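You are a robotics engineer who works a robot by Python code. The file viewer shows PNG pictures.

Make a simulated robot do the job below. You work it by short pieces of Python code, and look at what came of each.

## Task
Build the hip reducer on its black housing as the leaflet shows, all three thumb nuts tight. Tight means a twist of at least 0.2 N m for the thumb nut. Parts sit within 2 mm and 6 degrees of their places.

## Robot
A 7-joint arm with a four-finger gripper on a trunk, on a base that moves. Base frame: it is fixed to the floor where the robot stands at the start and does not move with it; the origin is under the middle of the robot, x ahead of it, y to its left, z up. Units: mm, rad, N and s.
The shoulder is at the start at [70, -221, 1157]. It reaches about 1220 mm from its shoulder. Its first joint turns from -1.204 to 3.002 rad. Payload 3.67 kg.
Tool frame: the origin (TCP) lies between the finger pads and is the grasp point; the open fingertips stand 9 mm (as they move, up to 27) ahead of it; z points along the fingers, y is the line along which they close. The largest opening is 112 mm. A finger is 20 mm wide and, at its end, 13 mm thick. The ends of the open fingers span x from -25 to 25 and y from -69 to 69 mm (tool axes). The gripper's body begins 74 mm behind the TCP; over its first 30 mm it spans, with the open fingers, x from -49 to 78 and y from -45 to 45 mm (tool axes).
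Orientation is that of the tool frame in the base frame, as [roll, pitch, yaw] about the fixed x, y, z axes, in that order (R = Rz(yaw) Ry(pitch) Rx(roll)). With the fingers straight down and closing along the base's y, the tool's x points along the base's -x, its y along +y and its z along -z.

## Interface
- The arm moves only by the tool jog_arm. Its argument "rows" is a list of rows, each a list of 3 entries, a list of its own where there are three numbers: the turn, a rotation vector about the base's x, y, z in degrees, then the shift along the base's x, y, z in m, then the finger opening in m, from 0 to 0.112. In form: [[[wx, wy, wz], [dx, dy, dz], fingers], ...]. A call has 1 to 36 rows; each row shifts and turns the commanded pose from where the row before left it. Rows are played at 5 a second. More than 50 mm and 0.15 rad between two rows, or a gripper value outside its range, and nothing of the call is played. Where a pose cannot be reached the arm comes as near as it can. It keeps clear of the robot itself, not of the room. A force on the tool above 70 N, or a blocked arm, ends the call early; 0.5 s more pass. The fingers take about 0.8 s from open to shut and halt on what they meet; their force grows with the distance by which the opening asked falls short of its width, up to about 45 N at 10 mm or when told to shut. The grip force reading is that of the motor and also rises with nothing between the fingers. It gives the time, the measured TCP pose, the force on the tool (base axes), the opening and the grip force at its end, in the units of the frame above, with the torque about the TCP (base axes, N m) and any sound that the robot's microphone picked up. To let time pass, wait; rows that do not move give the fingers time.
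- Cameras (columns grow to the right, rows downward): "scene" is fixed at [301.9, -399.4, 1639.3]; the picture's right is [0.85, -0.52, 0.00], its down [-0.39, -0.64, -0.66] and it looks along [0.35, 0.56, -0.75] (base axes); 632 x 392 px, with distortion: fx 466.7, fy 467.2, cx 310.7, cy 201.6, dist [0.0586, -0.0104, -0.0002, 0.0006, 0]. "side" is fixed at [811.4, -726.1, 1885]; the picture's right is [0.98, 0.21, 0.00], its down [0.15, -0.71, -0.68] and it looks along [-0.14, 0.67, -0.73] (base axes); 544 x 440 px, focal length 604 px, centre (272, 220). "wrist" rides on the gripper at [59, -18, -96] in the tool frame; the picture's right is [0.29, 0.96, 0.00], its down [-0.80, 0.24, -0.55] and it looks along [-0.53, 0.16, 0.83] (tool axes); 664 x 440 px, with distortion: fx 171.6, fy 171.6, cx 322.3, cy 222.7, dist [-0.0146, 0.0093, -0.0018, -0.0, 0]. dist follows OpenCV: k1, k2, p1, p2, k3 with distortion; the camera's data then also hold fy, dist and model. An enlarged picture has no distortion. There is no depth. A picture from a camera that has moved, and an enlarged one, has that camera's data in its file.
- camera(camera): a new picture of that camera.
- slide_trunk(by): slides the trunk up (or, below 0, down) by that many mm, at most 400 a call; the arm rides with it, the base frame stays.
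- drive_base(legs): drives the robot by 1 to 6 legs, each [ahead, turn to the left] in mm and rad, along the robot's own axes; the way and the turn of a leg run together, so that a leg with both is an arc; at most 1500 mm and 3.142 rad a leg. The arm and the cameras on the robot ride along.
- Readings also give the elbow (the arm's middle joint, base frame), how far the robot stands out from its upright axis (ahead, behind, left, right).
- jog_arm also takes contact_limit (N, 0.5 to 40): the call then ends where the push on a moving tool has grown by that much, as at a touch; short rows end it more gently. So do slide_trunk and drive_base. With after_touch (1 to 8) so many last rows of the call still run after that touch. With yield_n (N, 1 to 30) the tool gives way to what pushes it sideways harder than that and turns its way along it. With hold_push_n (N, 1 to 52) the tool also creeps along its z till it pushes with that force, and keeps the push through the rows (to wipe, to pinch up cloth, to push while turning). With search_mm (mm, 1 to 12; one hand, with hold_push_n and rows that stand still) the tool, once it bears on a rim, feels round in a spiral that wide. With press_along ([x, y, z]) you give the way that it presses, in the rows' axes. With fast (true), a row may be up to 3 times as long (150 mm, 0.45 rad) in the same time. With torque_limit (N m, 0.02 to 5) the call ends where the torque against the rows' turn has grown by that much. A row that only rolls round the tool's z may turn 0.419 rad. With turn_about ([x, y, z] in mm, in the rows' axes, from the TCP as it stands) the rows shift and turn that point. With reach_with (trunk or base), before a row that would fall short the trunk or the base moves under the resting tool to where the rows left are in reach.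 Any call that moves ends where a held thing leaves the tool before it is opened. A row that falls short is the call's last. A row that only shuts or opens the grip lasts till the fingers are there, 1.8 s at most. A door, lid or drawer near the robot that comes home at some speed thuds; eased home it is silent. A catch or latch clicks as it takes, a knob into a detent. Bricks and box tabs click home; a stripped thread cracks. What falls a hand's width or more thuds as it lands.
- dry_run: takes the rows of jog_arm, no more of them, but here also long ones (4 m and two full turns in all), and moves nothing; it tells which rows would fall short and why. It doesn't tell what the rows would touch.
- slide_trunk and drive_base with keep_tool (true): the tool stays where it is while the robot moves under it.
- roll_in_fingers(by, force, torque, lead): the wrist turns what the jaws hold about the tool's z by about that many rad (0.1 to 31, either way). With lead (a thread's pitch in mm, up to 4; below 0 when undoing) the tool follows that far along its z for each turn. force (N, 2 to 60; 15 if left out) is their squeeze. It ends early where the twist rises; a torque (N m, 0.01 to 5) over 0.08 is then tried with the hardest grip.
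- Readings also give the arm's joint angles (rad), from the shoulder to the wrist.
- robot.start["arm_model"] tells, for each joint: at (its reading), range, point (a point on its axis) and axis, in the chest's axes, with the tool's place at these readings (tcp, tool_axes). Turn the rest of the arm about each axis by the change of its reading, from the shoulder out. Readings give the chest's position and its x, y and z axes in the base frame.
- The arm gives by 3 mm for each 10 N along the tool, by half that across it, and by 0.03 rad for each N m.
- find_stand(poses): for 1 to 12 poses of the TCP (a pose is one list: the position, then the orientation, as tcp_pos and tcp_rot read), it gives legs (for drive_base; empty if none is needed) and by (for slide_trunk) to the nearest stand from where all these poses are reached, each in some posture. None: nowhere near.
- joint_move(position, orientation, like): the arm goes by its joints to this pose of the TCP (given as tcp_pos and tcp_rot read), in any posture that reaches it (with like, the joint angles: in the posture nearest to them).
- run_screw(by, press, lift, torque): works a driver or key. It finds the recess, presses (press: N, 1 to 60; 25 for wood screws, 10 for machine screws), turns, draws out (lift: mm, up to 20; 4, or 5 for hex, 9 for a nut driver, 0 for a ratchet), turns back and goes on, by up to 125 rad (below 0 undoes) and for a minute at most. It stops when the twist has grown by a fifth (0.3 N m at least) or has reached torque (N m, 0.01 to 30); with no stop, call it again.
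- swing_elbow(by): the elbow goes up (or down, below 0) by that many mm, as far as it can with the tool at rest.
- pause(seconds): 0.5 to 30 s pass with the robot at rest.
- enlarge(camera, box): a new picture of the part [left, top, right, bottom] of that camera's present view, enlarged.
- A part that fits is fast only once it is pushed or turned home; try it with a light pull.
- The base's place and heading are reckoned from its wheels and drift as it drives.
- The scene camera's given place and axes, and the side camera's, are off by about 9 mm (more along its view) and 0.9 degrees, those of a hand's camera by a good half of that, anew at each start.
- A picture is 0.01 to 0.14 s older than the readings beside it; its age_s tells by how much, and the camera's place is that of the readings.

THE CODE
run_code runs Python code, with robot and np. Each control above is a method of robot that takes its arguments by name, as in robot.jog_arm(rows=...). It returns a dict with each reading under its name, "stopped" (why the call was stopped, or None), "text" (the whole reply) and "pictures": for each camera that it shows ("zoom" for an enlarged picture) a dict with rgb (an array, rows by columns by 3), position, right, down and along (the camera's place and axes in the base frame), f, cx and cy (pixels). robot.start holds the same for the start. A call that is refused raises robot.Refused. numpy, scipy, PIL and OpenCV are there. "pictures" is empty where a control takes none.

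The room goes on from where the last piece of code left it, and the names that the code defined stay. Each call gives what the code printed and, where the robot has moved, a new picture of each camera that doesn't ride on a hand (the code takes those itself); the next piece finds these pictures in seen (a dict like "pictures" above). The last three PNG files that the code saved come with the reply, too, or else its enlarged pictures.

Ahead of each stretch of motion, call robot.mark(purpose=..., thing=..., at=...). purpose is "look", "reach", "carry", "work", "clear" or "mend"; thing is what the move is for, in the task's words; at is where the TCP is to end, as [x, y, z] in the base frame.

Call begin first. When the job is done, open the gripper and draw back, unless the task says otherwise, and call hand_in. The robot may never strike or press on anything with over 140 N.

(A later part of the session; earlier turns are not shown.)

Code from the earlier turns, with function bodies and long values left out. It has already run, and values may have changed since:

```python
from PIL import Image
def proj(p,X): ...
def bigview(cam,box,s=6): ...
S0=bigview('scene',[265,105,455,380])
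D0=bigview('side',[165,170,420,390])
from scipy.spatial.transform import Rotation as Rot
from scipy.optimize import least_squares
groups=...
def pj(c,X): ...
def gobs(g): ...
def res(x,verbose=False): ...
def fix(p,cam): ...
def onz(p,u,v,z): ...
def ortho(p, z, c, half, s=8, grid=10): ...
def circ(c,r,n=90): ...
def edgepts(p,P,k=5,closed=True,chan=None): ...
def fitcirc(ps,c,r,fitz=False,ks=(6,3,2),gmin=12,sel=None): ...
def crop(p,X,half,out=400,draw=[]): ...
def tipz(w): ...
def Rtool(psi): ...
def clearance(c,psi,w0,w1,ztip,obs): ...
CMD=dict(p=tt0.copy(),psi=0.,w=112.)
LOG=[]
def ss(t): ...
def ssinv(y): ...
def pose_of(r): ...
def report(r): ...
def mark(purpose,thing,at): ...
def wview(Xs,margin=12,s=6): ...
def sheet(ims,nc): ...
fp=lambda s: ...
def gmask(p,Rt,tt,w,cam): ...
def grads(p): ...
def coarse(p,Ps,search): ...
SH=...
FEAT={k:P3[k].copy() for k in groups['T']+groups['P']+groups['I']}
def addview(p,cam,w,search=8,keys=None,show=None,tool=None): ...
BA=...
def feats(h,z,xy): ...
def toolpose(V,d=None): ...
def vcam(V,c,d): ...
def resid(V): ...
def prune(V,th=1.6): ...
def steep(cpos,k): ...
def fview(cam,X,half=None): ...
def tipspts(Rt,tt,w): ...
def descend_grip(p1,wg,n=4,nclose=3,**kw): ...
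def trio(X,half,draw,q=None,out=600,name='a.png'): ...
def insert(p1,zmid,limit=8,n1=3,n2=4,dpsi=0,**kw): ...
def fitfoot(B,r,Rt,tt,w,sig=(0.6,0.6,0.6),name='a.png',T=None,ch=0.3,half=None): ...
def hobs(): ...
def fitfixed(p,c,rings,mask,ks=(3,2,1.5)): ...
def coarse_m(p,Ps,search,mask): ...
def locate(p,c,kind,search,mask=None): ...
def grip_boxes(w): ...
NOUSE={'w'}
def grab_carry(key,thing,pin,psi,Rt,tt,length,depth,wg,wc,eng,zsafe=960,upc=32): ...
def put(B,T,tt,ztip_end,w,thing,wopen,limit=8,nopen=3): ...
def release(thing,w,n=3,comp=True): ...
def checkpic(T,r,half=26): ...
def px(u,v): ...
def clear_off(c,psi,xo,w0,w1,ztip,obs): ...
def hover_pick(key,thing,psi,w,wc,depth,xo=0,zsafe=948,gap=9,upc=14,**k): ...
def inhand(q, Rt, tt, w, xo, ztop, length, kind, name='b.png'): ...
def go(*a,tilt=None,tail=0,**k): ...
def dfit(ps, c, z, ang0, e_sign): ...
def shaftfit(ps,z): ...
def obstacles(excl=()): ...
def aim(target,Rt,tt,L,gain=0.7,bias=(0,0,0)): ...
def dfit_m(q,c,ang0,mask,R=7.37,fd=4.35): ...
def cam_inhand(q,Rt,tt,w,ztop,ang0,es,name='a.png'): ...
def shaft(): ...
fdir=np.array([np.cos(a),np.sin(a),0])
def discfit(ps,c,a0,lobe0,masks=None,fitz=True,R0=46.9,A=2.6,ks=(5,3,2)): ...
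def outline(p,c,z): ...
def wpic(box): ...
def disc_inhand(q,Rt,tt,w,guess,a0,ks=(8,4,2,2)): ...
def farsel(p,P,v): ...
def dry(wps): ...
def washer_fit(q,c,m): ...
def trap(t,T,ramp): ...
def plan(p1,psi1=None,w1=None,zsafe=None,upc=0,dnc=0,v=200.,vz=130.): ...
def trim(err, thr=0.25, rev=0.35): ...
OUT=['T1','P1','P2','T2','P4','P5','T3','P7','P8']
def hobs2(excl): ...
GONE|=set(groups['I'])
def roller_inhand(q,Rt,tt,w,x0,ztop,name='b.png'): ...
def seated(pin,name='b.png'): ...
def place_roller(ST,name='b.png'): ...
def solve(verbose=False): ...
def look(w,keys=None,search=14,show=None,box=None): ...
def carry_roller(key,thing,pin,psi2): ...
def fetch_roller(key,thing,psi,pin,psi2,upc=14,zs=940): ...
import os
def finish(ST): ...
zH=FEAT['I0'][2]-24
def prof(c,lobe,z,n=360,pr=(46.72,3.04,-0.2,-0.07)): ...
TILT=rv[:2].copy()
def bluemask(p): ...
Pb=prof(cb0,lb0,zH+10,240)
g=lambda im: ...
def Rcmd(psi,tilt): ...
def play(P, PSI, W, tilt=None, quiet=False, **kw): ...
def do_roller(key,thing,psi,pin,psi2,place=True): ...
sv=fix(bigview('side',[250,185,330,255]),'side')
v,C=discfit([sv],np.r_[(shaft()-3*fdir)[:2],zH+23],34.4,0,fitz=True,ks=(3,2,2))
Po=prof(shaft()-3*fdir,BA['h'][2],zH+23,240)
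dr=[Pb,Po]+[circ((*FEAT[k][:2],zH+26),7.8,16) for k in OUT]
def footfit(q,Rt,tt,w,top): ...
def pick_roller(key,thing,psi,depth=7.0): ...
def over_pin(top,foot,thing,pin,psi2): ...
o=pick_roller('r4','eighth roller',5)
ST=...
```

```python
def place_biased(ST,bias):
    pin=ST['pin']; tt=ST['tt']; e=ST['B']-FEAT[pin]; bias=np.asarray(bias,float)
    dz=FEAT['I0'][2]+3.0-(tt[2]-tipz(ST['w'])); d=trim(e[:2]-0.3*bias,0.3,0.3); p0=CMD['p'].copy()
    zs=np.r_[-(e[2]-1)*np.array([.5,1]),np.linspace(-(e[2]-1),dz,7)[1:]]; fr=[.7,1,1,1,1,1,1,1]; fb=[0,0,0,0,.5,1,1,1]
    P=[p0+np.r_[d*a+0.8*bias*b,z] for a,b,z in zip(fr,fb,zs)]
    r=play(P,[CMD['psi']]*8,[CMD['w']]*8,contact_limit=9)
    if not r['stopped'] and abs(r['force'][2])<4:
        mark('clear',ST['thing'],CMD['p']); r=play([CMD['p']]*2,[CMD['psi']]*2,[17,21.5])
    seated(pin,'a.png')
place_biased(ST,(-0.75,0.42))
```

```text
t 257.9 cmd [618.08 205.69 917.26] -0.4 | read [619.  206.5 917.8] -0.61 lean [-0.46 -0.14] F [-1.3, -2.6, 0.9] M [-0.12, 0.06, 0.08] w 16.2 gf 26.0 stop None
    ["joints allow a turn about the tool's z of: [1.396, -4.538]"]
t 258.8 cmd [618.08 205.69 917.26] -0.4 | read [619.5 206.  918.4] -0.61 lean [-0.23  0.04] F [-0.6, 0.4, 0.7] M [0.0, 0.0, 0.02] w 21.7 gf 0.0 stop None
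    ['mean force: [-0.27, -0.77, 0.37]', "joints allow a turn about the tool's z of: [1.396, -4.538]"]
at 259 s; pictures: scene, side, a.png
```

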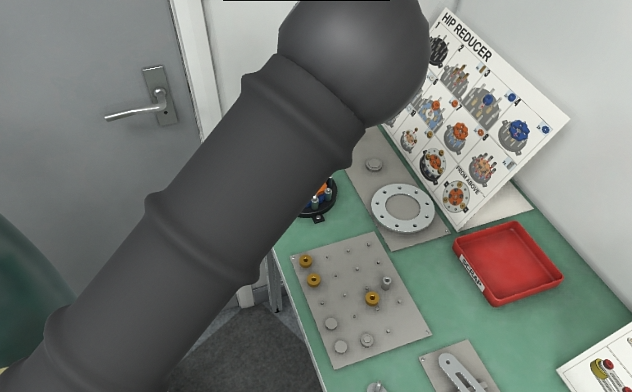

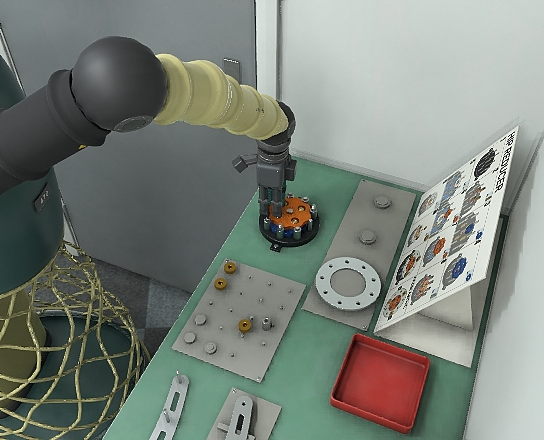

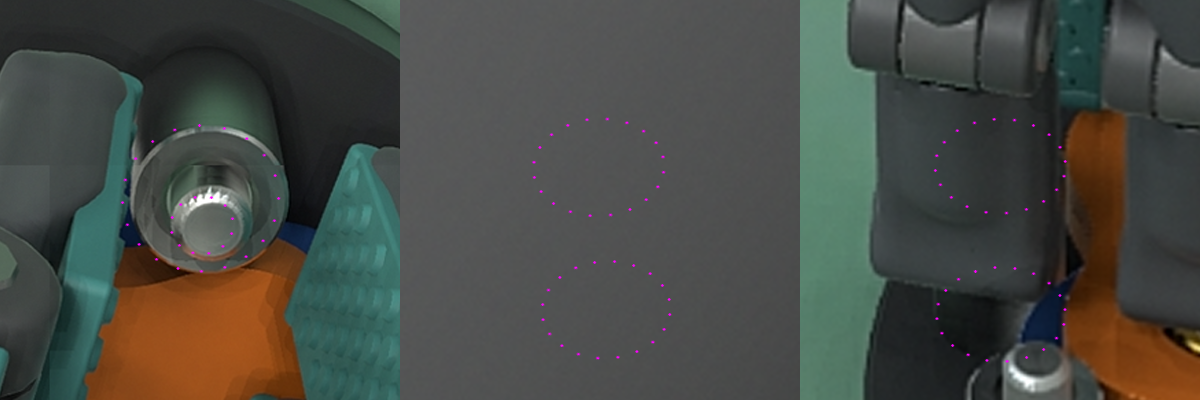

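```python
o=pick_roller('r6','ninth roller',-2)
if o:
    ST=over_pin(*o,'ninth roller','P2',0)
    if ST and ST['moved']<0.8 and np.hypot(*(ST['B']-FEAT['P2'])[:2])<3.5:
        os.remove('b.png'); os.rename('a.png','c.png'); place_biased(ST,(0.25,0))
```

```text
n 3 rms 0.49 tool [683.03 -81.87 912.72] -cmd [-0.46  0.49  0.21] rot err [-0.15  0.07  0.03] | vis-read [ 0.23 -0.43  0.45]
tip-b [-0.49  0.42  7.23]
grip 16.2 26.7 [1.2, 0.2, -0.3] None
n 1 rms 0.05 tool [683.22 -82.38 898.42] -cmd [-0.55  0.17  0.05] rot err [-0.15  0.23  0.03] | vis-read [-0.49  0.66 -0.01]
top [15.12 -0.19 19.12] foot dx -0.18103073658371274 16
n 6 rms 0.26 tool [725.53 186.12 945.71] -cmd [-0.16 -0.14  0.49] rot err [ 0.18  0.32 -0.54] | vis-read [ 0.54 -0.84 -0.16]
top again [15.43 -0.14 19.12] foot dx -0.1411273667828998 21
foot-pin [-0.45  0.2   4.58] axis lean deg [-0.01  0.18]
t 270.2 cmd [726.14 186.16 917.06] 0.0 | read [727.5 185.7 919.4] 0.15 lean [-0.4  -0.15] F [-1.4, -2.9, -0.2] M [-0.09, 0.04, 0.06] w 16.2 gf 26.6 stop None
    ["joints allow a turn about the tool's z of: [1.92, -4.363]"]
t 271.1 cmd [726.14 186.16 917.06] 0.0 | read [726.7 187.2 917.2] -0.21 lean [-0.29  0.03] F [-0.3, -0.1, -0.1] M [-0.01, 0.0, 0.01] w 21.1 gf 0.0 stop None
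    ['mean force: [-0.59, -0.95, 0.27]', "joints allow a turn about the tool's z of: [1.92, -4.363]"]
at 271 s; pictures: scene, side, c.png, a.png
```

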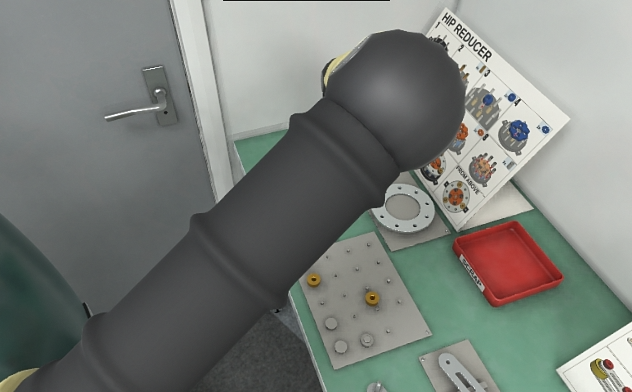

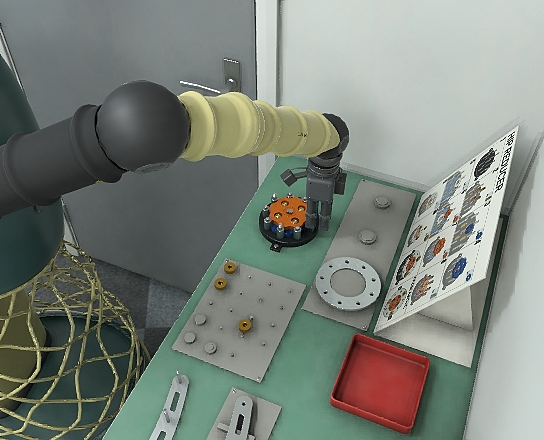

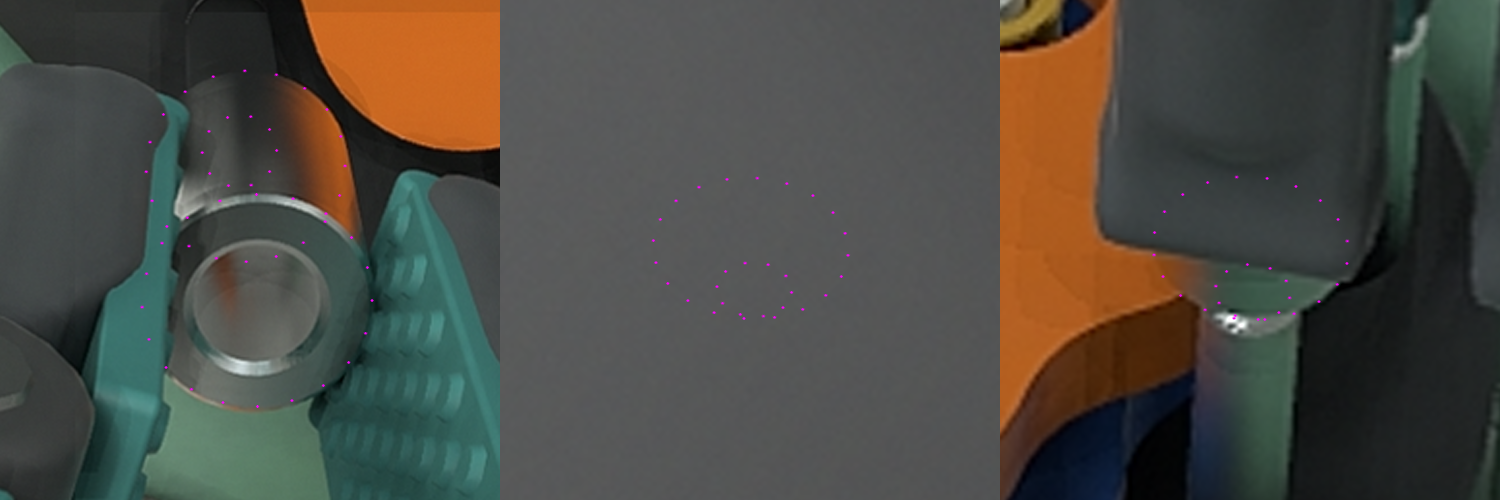

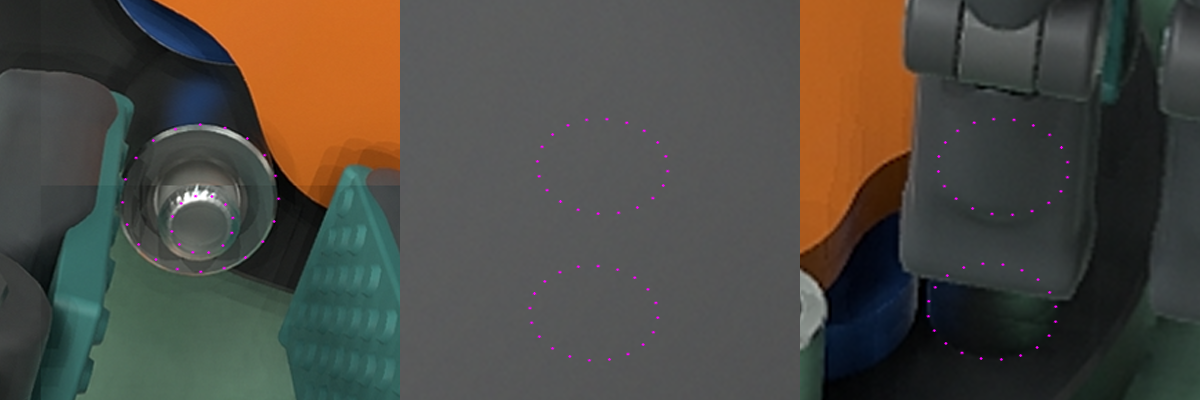

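```python
Sf,Df=fix(S0,'scene'),fix(D0,'side')
def ringfit(ps,c,a0,masks=None,fitz=True,ks=(4,3,2),free=True,R=(55.,4.6,38.0,68.0),outer=True):
    v=np.array([c[0],c[1],c[2],a0,*R]); v0=v.copy()
    def C(v):
        return [circ(v[:3],v[6],120),circ(v[:3],v[7],160)]+[circ((v[0]+v[4]*np.cos(np.radians(v[3]+40*i)),v[1]+v[4]*np.sin(np.radians(v[3]+40*i)),v[2]),v[5],30) for i in range(9)]
    for k in ks:
        obs=[]
        for i,p in enumerate(ps):
            H_,W_=p['rgb'].shape[:2]
            for j,P in enumerate(C(v)):
                e,n,g_,ok=edgepts(p,P,k); ok&=g_>8; cj=P.mean(0); d=p['position'][:2]-cj[:2]; d/=np.linalg.norm(d); s=((P-cj)[:,:2]@d)/np.linalg.norm((P-cj)[:,:2],axis=1)
                if j==1: ok&=(s<0)&outer
                u=np.round(proj(p,P)).astype(int); ok&=(u[:,0]>5)&(u[:,1]>5)&(u[:,0]<W_-6)&(u[:,1]<H_-6); u=np.clip(u,0,[W_-1,H_-1])
                if masks is not None: ok&=masks[i][u[:,1],u[:,0]]==0
                obs.append((p,j,e,n,ok))
        def f(x):
            c_=C(x); return np.concatenate([((proj(p,c_[j])-e)*n).sum(1)[ok] for p,j,e,n,ok in obs]+[(x-v0)[2:3]*(0.1 if fitz else 100),(x-v0)[4:]*(0.1 if free else 100)])
        v=least_squares(f,v,loss='cauchy',f_scale=0.5).x
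    return v,C(v)
h=onz(Df,1098,553,FEAT['Ring'][2])-FEAT['Ring']; a0=np.degrees(np.arctan2(h[1],h[0])); print(a0)
RV,C=ringfit([Sf,Df],FEAT['Ring'],a0); print(RV, (RV[3]-BA['h'][2])%40)
def farsel(p,P,v): d=p['position'][:2]-v[:2]; d/=np.linalg.norm(d); return (P[:,:2]-v[:2])@d<-0.1*v[2]
def nearsel(p,P,v): d=p['position'][:2]-v[:2]; d/=np.linalg.norm(d); return (P[:,:2]-v[:2])@d>0.1*v[2]
for z in(3,4,5): print('boss',fitcirc([Sf,Df],(*RV[:2],RV[2]-z),37,fitz=True,ks=(3,2,2),sel=farsel))
print('ring bottom',fitcirc([Sf,Df],(*RV[:2],RV[2]-5),68,fitz=True,ks=(3,2,2),sel=nearsel))
sv=fix(bigview('side',[310,250,390,318]),'side')
Image.fromarray(np.vstack([crop(sv,RV[:3]+(-22,18,0),26,900,[circ(RV[:3],RV[6],90),circ(RV[:3]-(0,0,5),RV[6],90)])[150:700],crop(sv,RV[:3]+(10,-55,0),26,900,[circ(RV[:3],RV[7],120),circ(RV[:3]-(0,0,5),RV[7],120)])[200:800]])).save('a.png')
```

```text
99.30026978276788
[813.74  54.16 867.2   99.4   55.02   4.62  37.98  67.93] 0.008868134487016732
boss (array([813.76,  54.16,  36.13, 864.16]), np.float64(0.23798189848171447), 82)
boss (array([813.75,  54.12,  36.12, 864.21]), np.float64(0.2411486797960709), 82)
boss (array([813.76,  54.14,  36.13, 864.18]), np.float64(0.23767398268571355), 82)
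ring bottom (array([813.78,  54.24,  67.97, 861.78]), np.float64(0.23577363402018794), 80)
at 271 s; pictures: a.png
```

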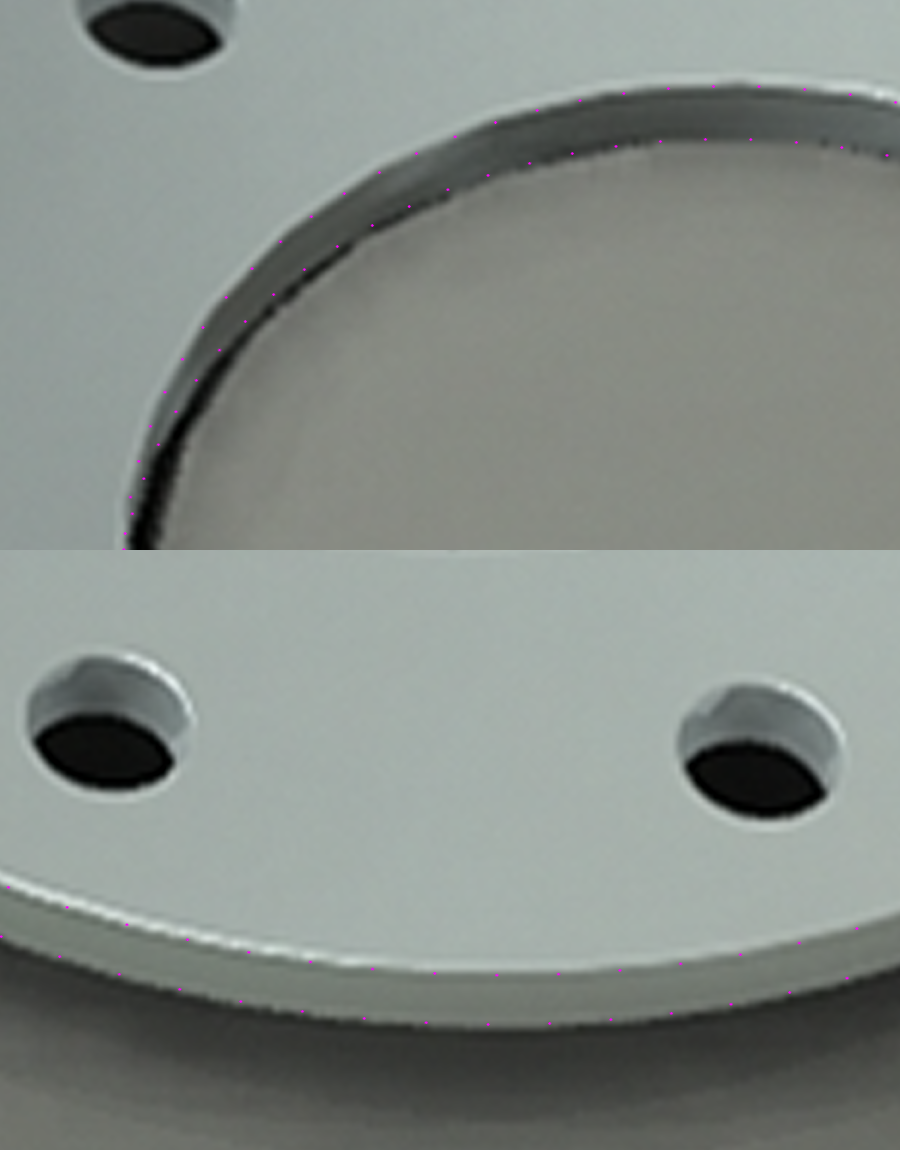

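```python
psiR=9.4; RC=RV[:3].copy(); YO=-48.2; wR=39.2
b=RC-Rtool(psiR)[:,1]*YO
mark('reach','cover ring',b+(0,0,tipz(wR)-1.2))
r=go(b+(0,0,7+tipz(wR)),psiR,48,zsafe=943,upc=22,dnc=20,tail=3)
def ring_inhand(q,Rt,tt,w,guess,a0,ks=(8,4,2,2),name=None):
    m=gmask(q,Rt,tt,w,'wrist'); c=tt+Rt@np.asarray(guess)
    v,C=ringfit([q],c,a0,[m],fitz=True,free=False,ks=ks,R=(55.02,4.62,37.98,67.93))
    print('ring',v[:4],'in tool',Rt.T@(v[:3]-tt)); return v,C,Rt.T@(v[:3]-tt)
q=wpic((110,90,440,330)); Rt,tt=q['Rt'],q['tt']
v,C,i1=ring_inhand(q,Rt,tt,r['width'],Rt.T@(RC-tt),RV[3],ks=(14,7,3,2))
sv=fix(bigview('side',[250,185,330,255]),'side')
dr=[circ((*FEAT[k][:2],zH+26),7.8,16) for k in OUT]
Image.fromarray(np.hstack([crop(q,v[:3]+Rt@np.array([0,15,0]),95,800,[c[::3] for c in C]),g(crop(sv,shaft()-(0,0,18),72,800,dr))])).save('a.png')
```

```text
t 274.5 cmd [805.87 101.71 900.9 ] 9.4 | read [805.8 102.5 902.1] 9.14 lean [-0.41  0.03] F [0.3, -0.2, 0.5] M [-0.03, 0.0, -0.02] w 47.4 gf 0.1 stop None
    ["joints allow a turn about the tool's z of: [2.618, -3.84]"]
ring [814.47  55.32 866.61  99.31] in tool [ -1.18 -48.29  34.63]
at 275 s; pictures: scene, side, a.png
```

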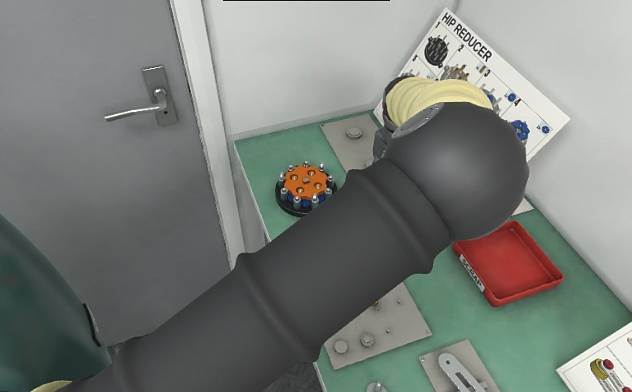

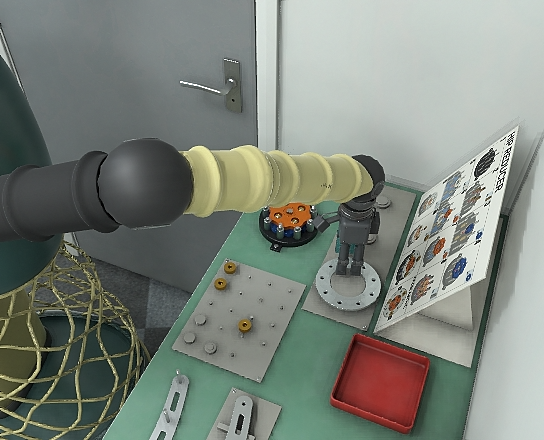

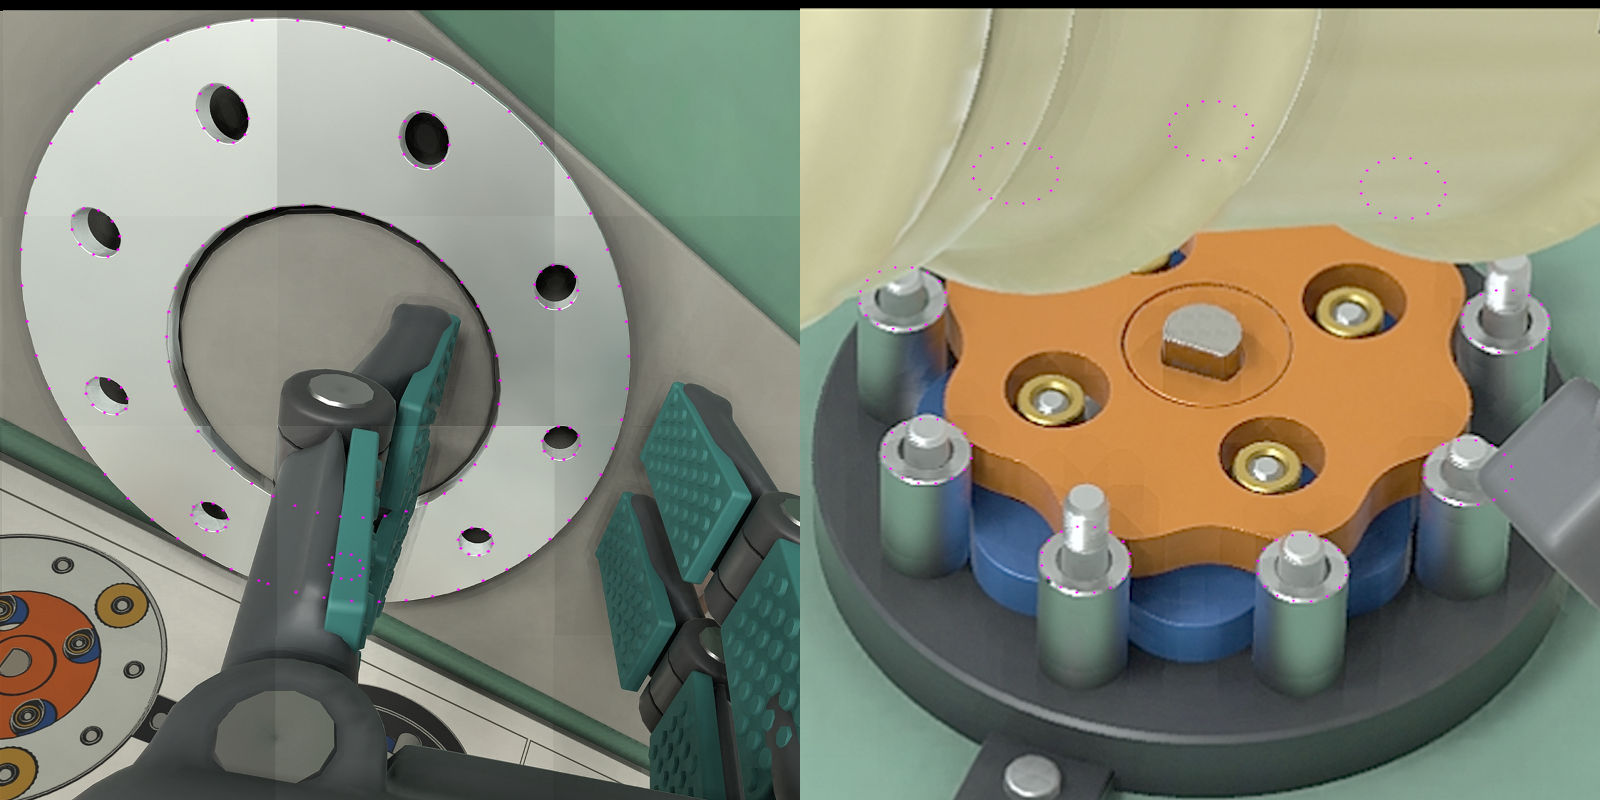

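```python
p0=CMD['p'].copy(); d=-Rt[:,0]*0.9; d[2]=0
P=[p0+d*.6+(0,0,-3),p0+d+(0,0,-6),p0+d+(0,0,-7.5),p0+d+(0,0,-9),p0+d+(0,0,-10.5),p0+d+(0,0,-12)]
r=play(P,[CMD['psi']+0.2]*6,[47,46,45,45,45,45],contact_limit=4)
q=wpic((110,90,440,330)); Rt,tt=q['Rt'],q['tt']
v,C,i1=ring_inhand(q,Rt,tt,r['width'],(-0.2,-48.2,25.4),RV[3],ks=(14,7,3,2)); print('visual depth',tipz(45)-i1[2])
CMD['p'][2]=p0[2]-(34.63-i1[2])
X=tt+Rt@np.array([0,-25,26])
Image.fromarray(np.hstack([crop(q,X,45,700,[c[::3] for c in C]),crop(fview('side',X),X,40,700,[tipspts(Rt,tt,45)])])).save('a.png')
```

```text
t 276.5 cmd [806.76 101.86 888.9 ] 9.6 | read [805.8 101.7 892.8] 9.09 lean [-0.11 -0.04] F [-0.3, 0.5, 0.7] M [-0.02, -0.03, -0.03] w 44.7 gf 0.1 stop stopped in row 6: the force on the tool changed by as much as was asked; the commanded pose now lies on the row's line, as far along as the tool got
    ["joints allow a turn about the tool's z of: [2.618, -3.84]", "stopped in row 6: the force on the tool changed by as much as was asked; the commanded pose now lies on the row's line, as far along as the tool got"]
ring [814.12  54.05 867.89  99.26] in tool [  0.77 -48.75  25.3 ]
visual depth 1.080831997657988
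at 276 s; pictures: scene, side, a.png
```

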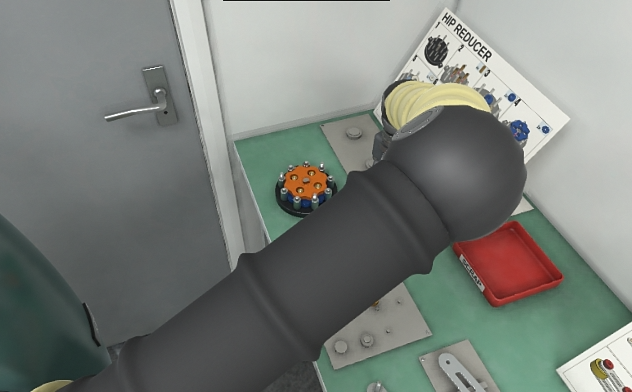

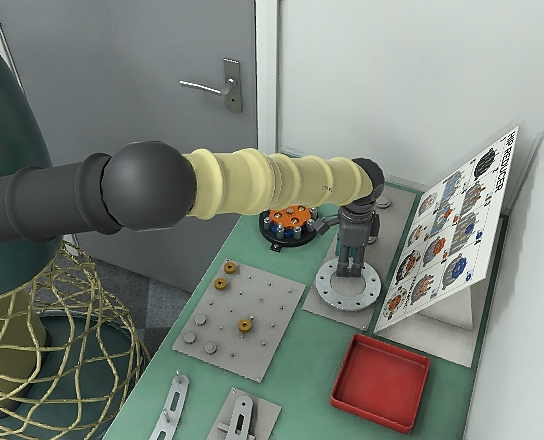

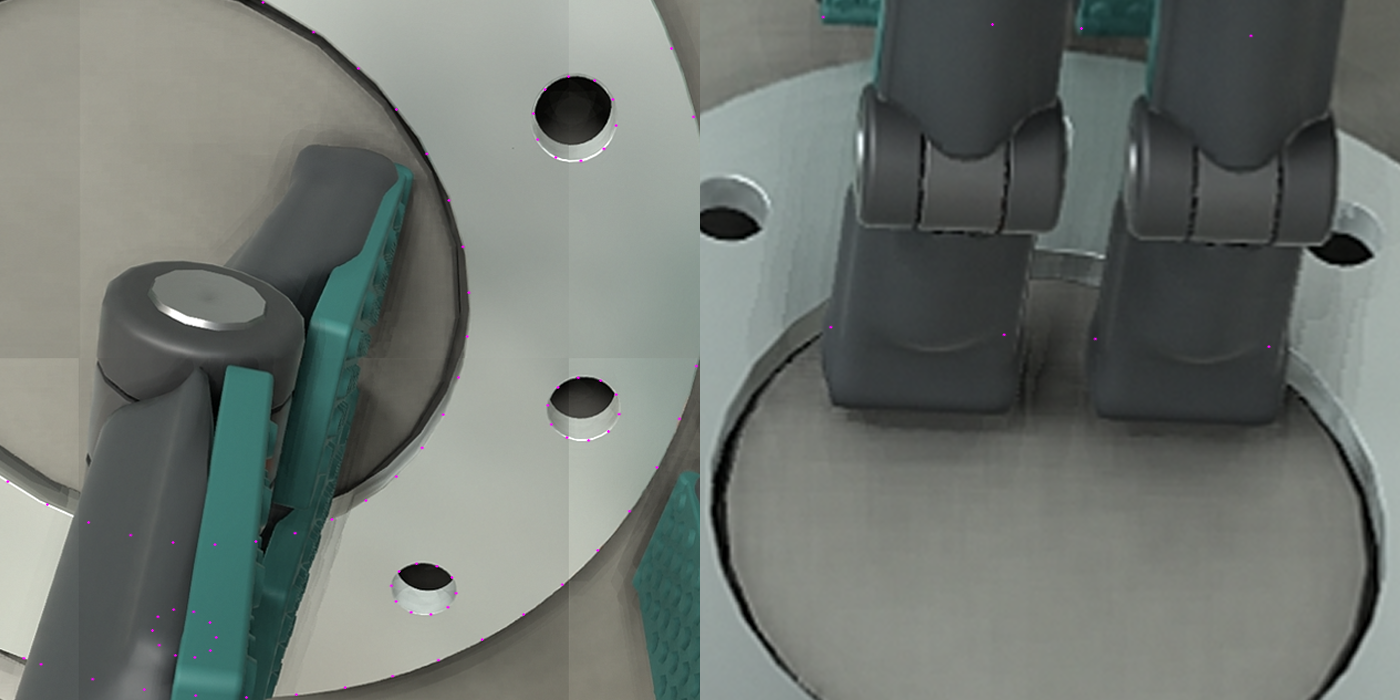

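```python
p1=CMD['p']+Rt@np.array([0.4,-0.4,0])+(0,0,-0.3)
r=play([p1]*5,[CMD['psi']]*5,[42,38,33,28,28])
q=wpic((110,90,440,330)); Rt,tt=q['Rt'],q['tt']
v,C,i0=ring_inhand(q,Rt,tt,r['width'],(0,-48.2,25.4),RV[3])
if abs(r['width']-39.2)<2.5:
    mark('carry','cover ring',shaft()-Rtool(psiR)@i0+(0,0,1.7))
    r=go(CMD['p']+(0,0,4.5),v=6)
    q=wpic((110,90,440,330)); Rt,tt=q['Rt'],q['tt']
    v,C,i1=ring_inhand(q,Rt,tt,r['width'],i0,RV[3])
X=tt+Rt@np.array([0,-45,26])
Image.fromarray(np.hstack([crop(q,X,80,700,[c[::3] for c in C]),crop(fix(bigview('side',[305,245,395,325]),'side'),X,75,700,[c[::3] for c in C])])).save('a.png')
```

```text
t 277.7 cmd [806.43 101.4  891.27] 9.6 | read [805.9 101.4 891.8] 9.32 lean [-0.02 -0.21] F [-0.9, 0.0, 1.8] M [-0.02, -0.02, 0.02] w 38.1 gf 42.4 stop None
    ['mean force: [-0.02, -0.23, 3.06]', "joints allow a turn about the tool's z of: [2.618, -3.84]"]
ring [813.92  53.87 867.85 100.29] in tool [ -0.33 -48.38  25.68]
t 279.2 cmd [806.43 101.4  895.77] 9.6 | read [806.8 101.2 897.4] 9.2 lean [ 0.01 -0.03] F [0.7, 0.3, -1.5] M [0.08, -0.02, -0.02] w 38.1 gf 42.8 stop None
    ["joints allow a turn about the tool's z of: [2.618, -4.014]"]
ring [815.13  54.03 870.57 100.3 ] in tool [ -0.34 -48.38  25.72]
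at 279 s; pictures: scene, side, a.png
```

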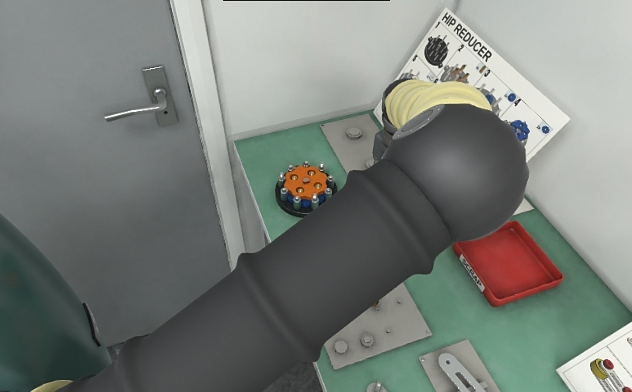

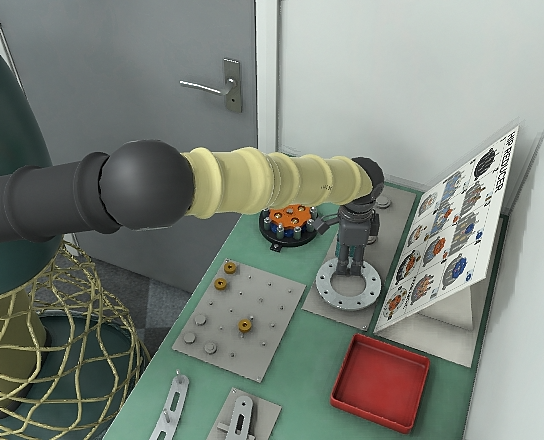

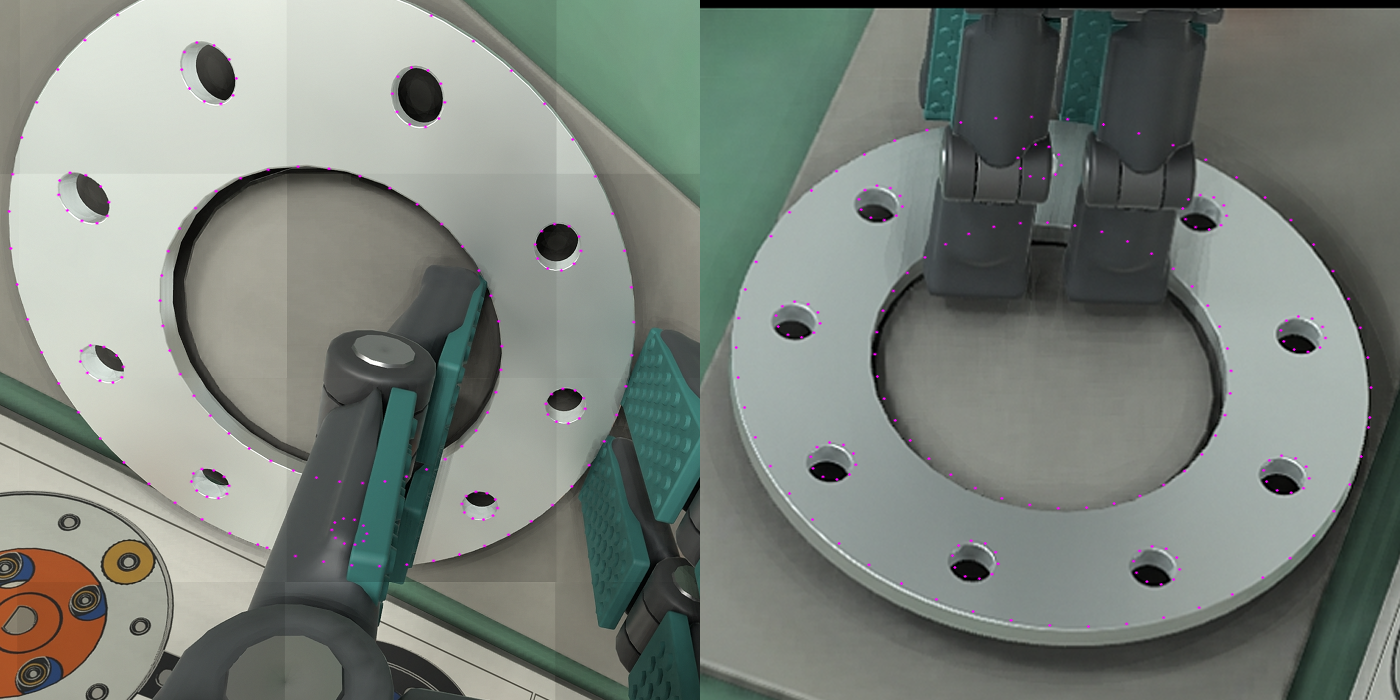

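```python
print(GONE,NOUSE, SH)
from PIL import Image
a=robot.camera(camera='scene')['pictures']['scene']['rgb']; b=robot.camera(camera='side')['pictures']['side']['rgb']; c=robot.camera(camera='wrist')['pictures']['wrist']['rgb']
Image.fromarray(a).resize((1264,784)).save('a.png'); Image.fromarray(b).resize((1088,880)).save('b.png'); Image.fromarray(c).resize((1328,880)).save('c.png')
```

```text
{'r1', 'r8', 'I2', 'I0', 'r4', 'b3', 'r6', 'r9', 'I3', 'b2', 'db', 'co', 'r2', 'r3', 'b4', 'cb', 'I1', 'do', 'w', 'r7', 'b1', 'r5'} {'w'} {'T': [(3.0, 0)], 'P': [(3.05, 0), (3.9, -0.8)], 'I': [(2.1, 0), (2.9, -0.8)], 'b': [(5.95, -0.3), (3.35, -0.7)], 'r': [(7.8, -0.3), (4.4, -0.7)], 'n': [(12.5, 0), (4.45, -0.9)], 'c': [(14.78, 0)], 'w': [(7.36, -0.3)], 'd': [(15.2, 0)], 'R': [(37.7, 0)], 'h': [(9.35, 0)], 'H': [(4.6, 0)]}
at 279 s; pictures: a.png, b.png, c.png
```

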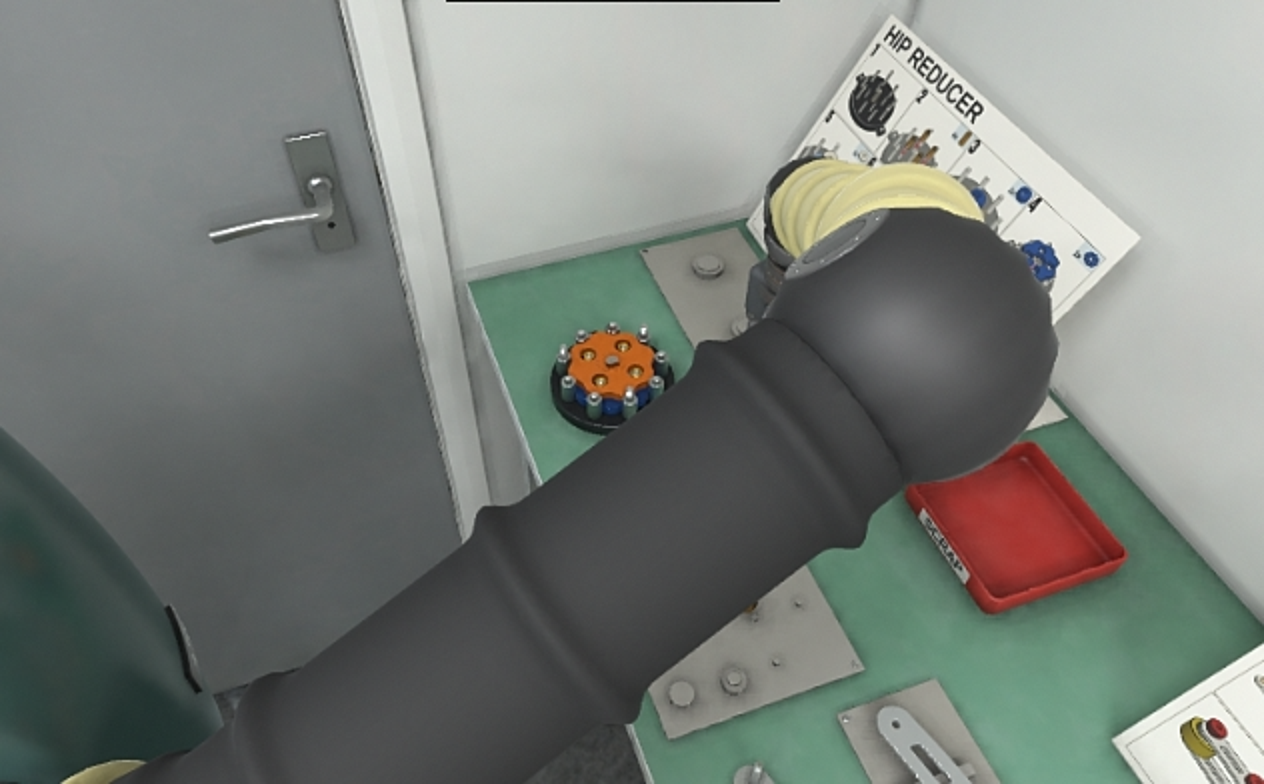

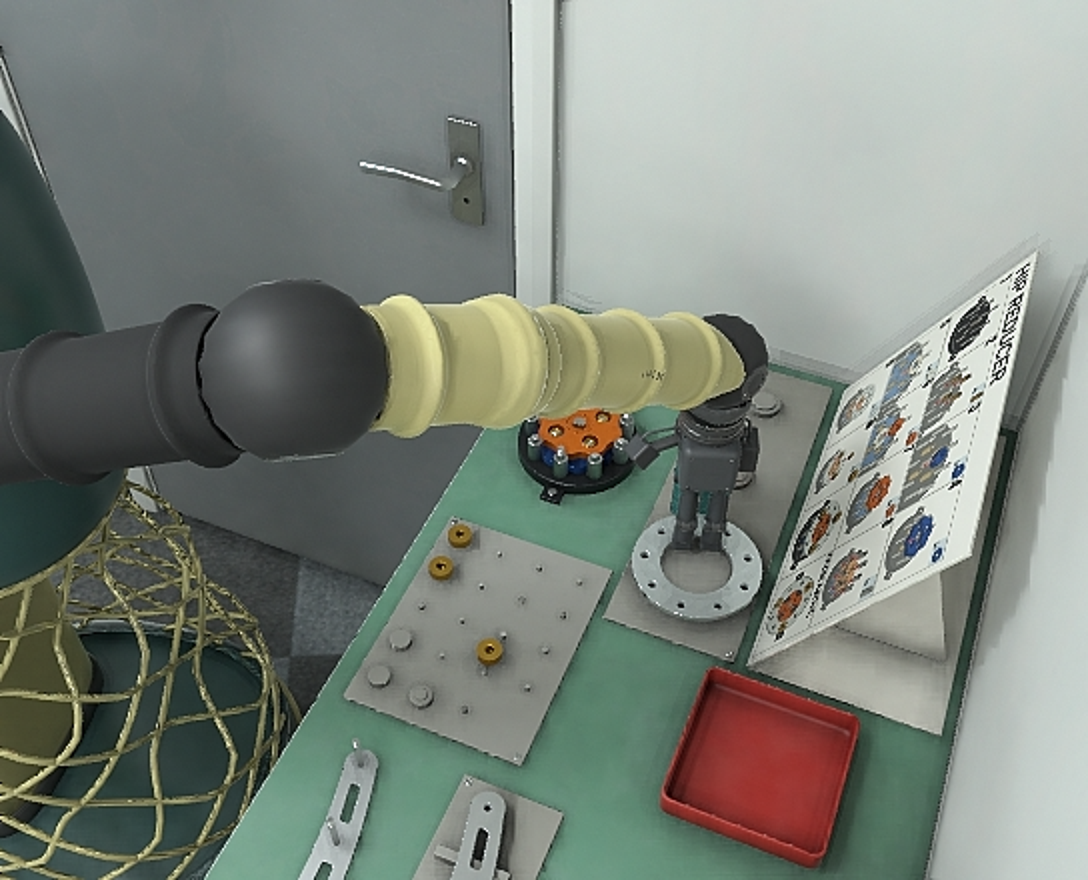

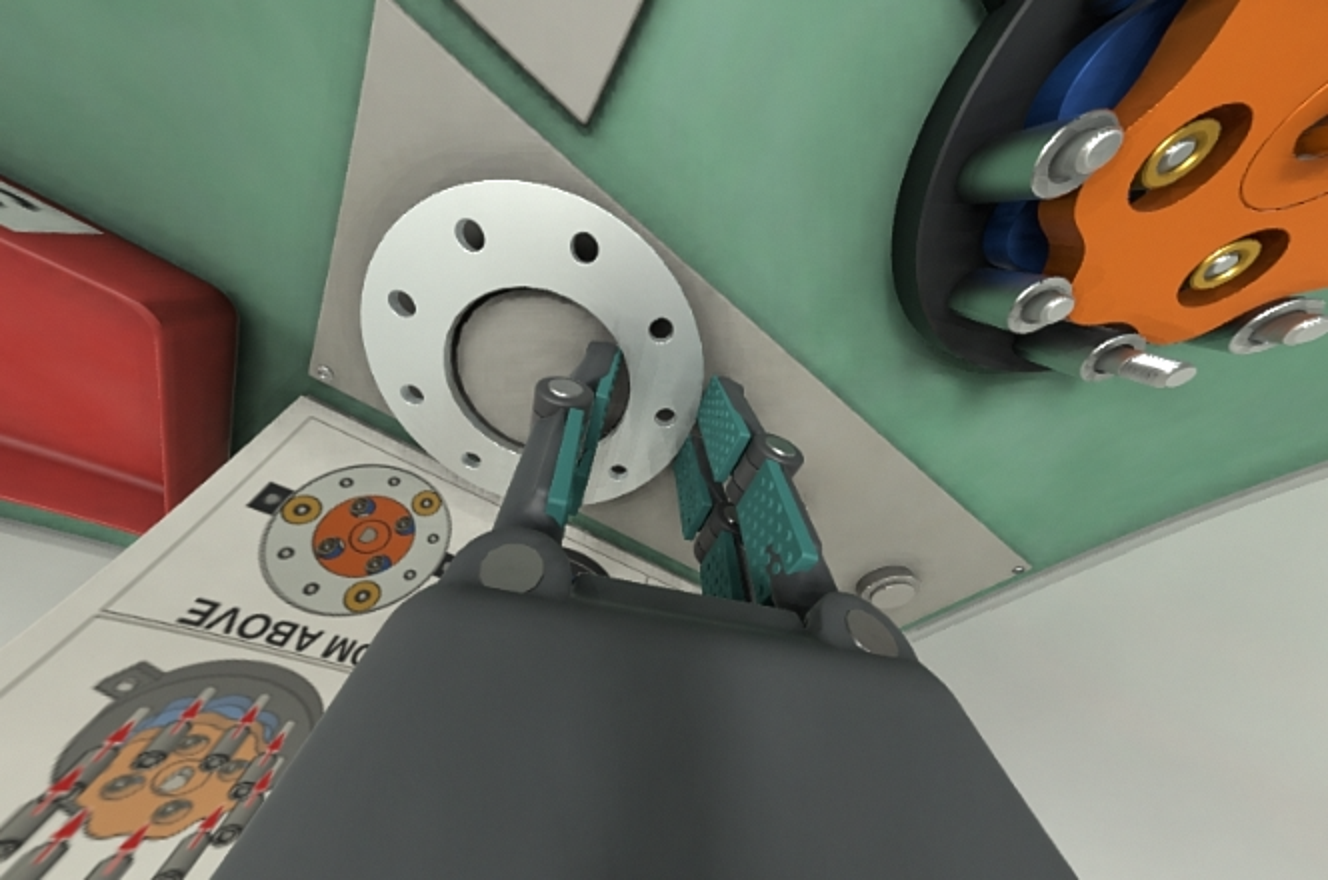

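```python
r=robot.pause(seconds=4); report(r)
Rt,tt,q=look(38.1,box=(110,40,640,330))
v,C,i2=ring_inhand(q,Rt,tt,38.1,i1,100.3)
print(i1,i2)
Image.fromarray(crop(q,v[:3],85,900,C)).save('a.png')
```

```text
t 283.2 cmd [806.43 101.4  895.77] 9.6 | read [806.8 101.3 897.3] 9.2 lean [ 0.01 -0.03] F [-0.4, 0.2, -1.7] M [0.08, 0.01, -0.01] w 38.1 gf 42.0 stop None
    ['mean force: [0.1, 0.01, -1.62]']
n 2 rms 0.93 tool [806.19 101.42 895.75] -cmd [-0.24  0.02 -0.02] rot err [ 0.    0.03 -0.38] | vis-read [-0.77 -0.35 -0.43]
ring [814.29  53.68 869.96 100.22] in tool [ -0.36 -48.42  25.78]
[ -0.34 -48.38  25.72] [ -0.36 -48.42  25.78]
at 283 s; pictures: scene, side, a.png
```

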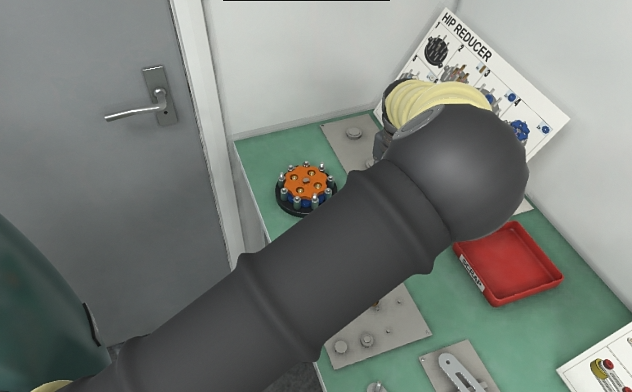

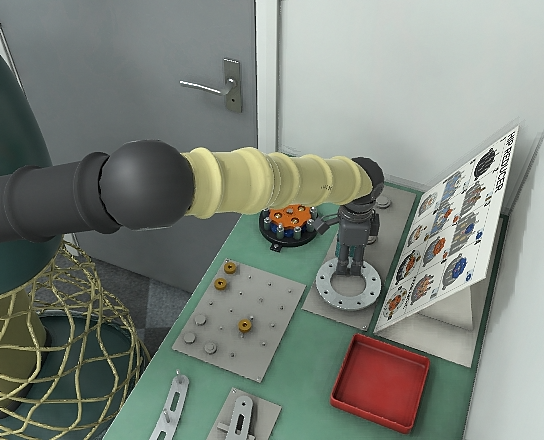

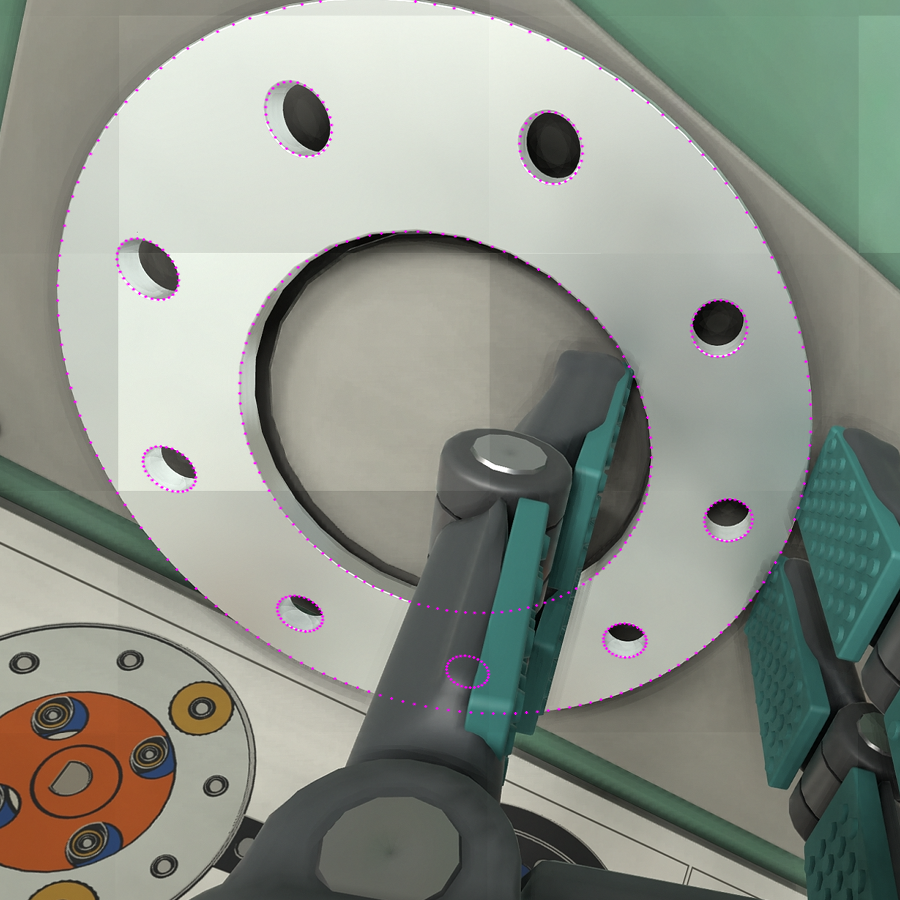

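```python
H=np.array([BA['h'][0],BA['h'][1],896.1]); print(BA['h'])
psi=8.6
Rn=Rtool(psi-0.1)
pt=H-Rn@i2
mark('carry','cover ring',pt)
ph=pt+(0,0,(906.24+6+5)-896.1)
P,S,W=plan(ph,psi,28,zsafe=950,upc=9,dnc=6,v=85,vz=60)
print(len(P)); 
for a in P: 
    c=a+Rn@i2; print(np.round([np.linalg.norm((c-H)[:2]),c[2]-6],1),end=' ')
```

```text
[ 658.96  205.43 -100.61   55.     29.07]
21
[217. 867.] [217.  874.7] [215.3 885.3] [208.  896.8] [194.2 907.4] [177.9 915.2] [161.4 918.2] [145.  918.2] [128.6 918.2] [112.1 918.2] [ 95.7 918.2] [ 79.2 918.2] [ 62.8 918.2] [ 46.4 918.2] [ 29.9 918.2] [ 14.4 918.2] [  4.  918.2] [  0.3 918.2] [  0.  916.2] [  0.  912.9] [  0.  911.2]
at 283 s; pictures: none, as the robot has not moved
```

```python
r=play(P,S,W)
Rt,tt,q=look(r['width'],keys=['T1','T2','T3'],box=(110,90,440,330))
v,C,i3=ring_inhand(q,Rt,tt,r['width'],i2,99.4)
Image.fromarray(crop(q,v[:3],85,1000,C+[circ(FEAT[k],3 if k[0]=='T' else 3.05,16) for k in OUT])).save('a.png')
trio(H,95,[],out=600,name='b.png');
```

```text
t 287.8 cmd [651.45 253.27 943.02] 8.6 | read [650.5 253.  941.6] 8.34 lean [-0.17  0.01] F [0.1, 0.0, -1.6] M [0.06, 0.02, -0.03] w 38.1 gf 42.2 stop None
    ["joints allow a turn about the tool's z of: [1.222, -4.363]"]
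n 1 rms 0.06 tool [651.14 252.58 943.35] -cmd [-0.32 -0.68  0.33] rot err [ 0.04  0.23 -0.25] | vis-read [ 0.67 -0.55  0.06]
ring [658.49 204.71 917.25  99.4 ] in tool [ -0.43 -48.46  26.04]
at 288 s; pictures: scene, side, a.png, b.png
```

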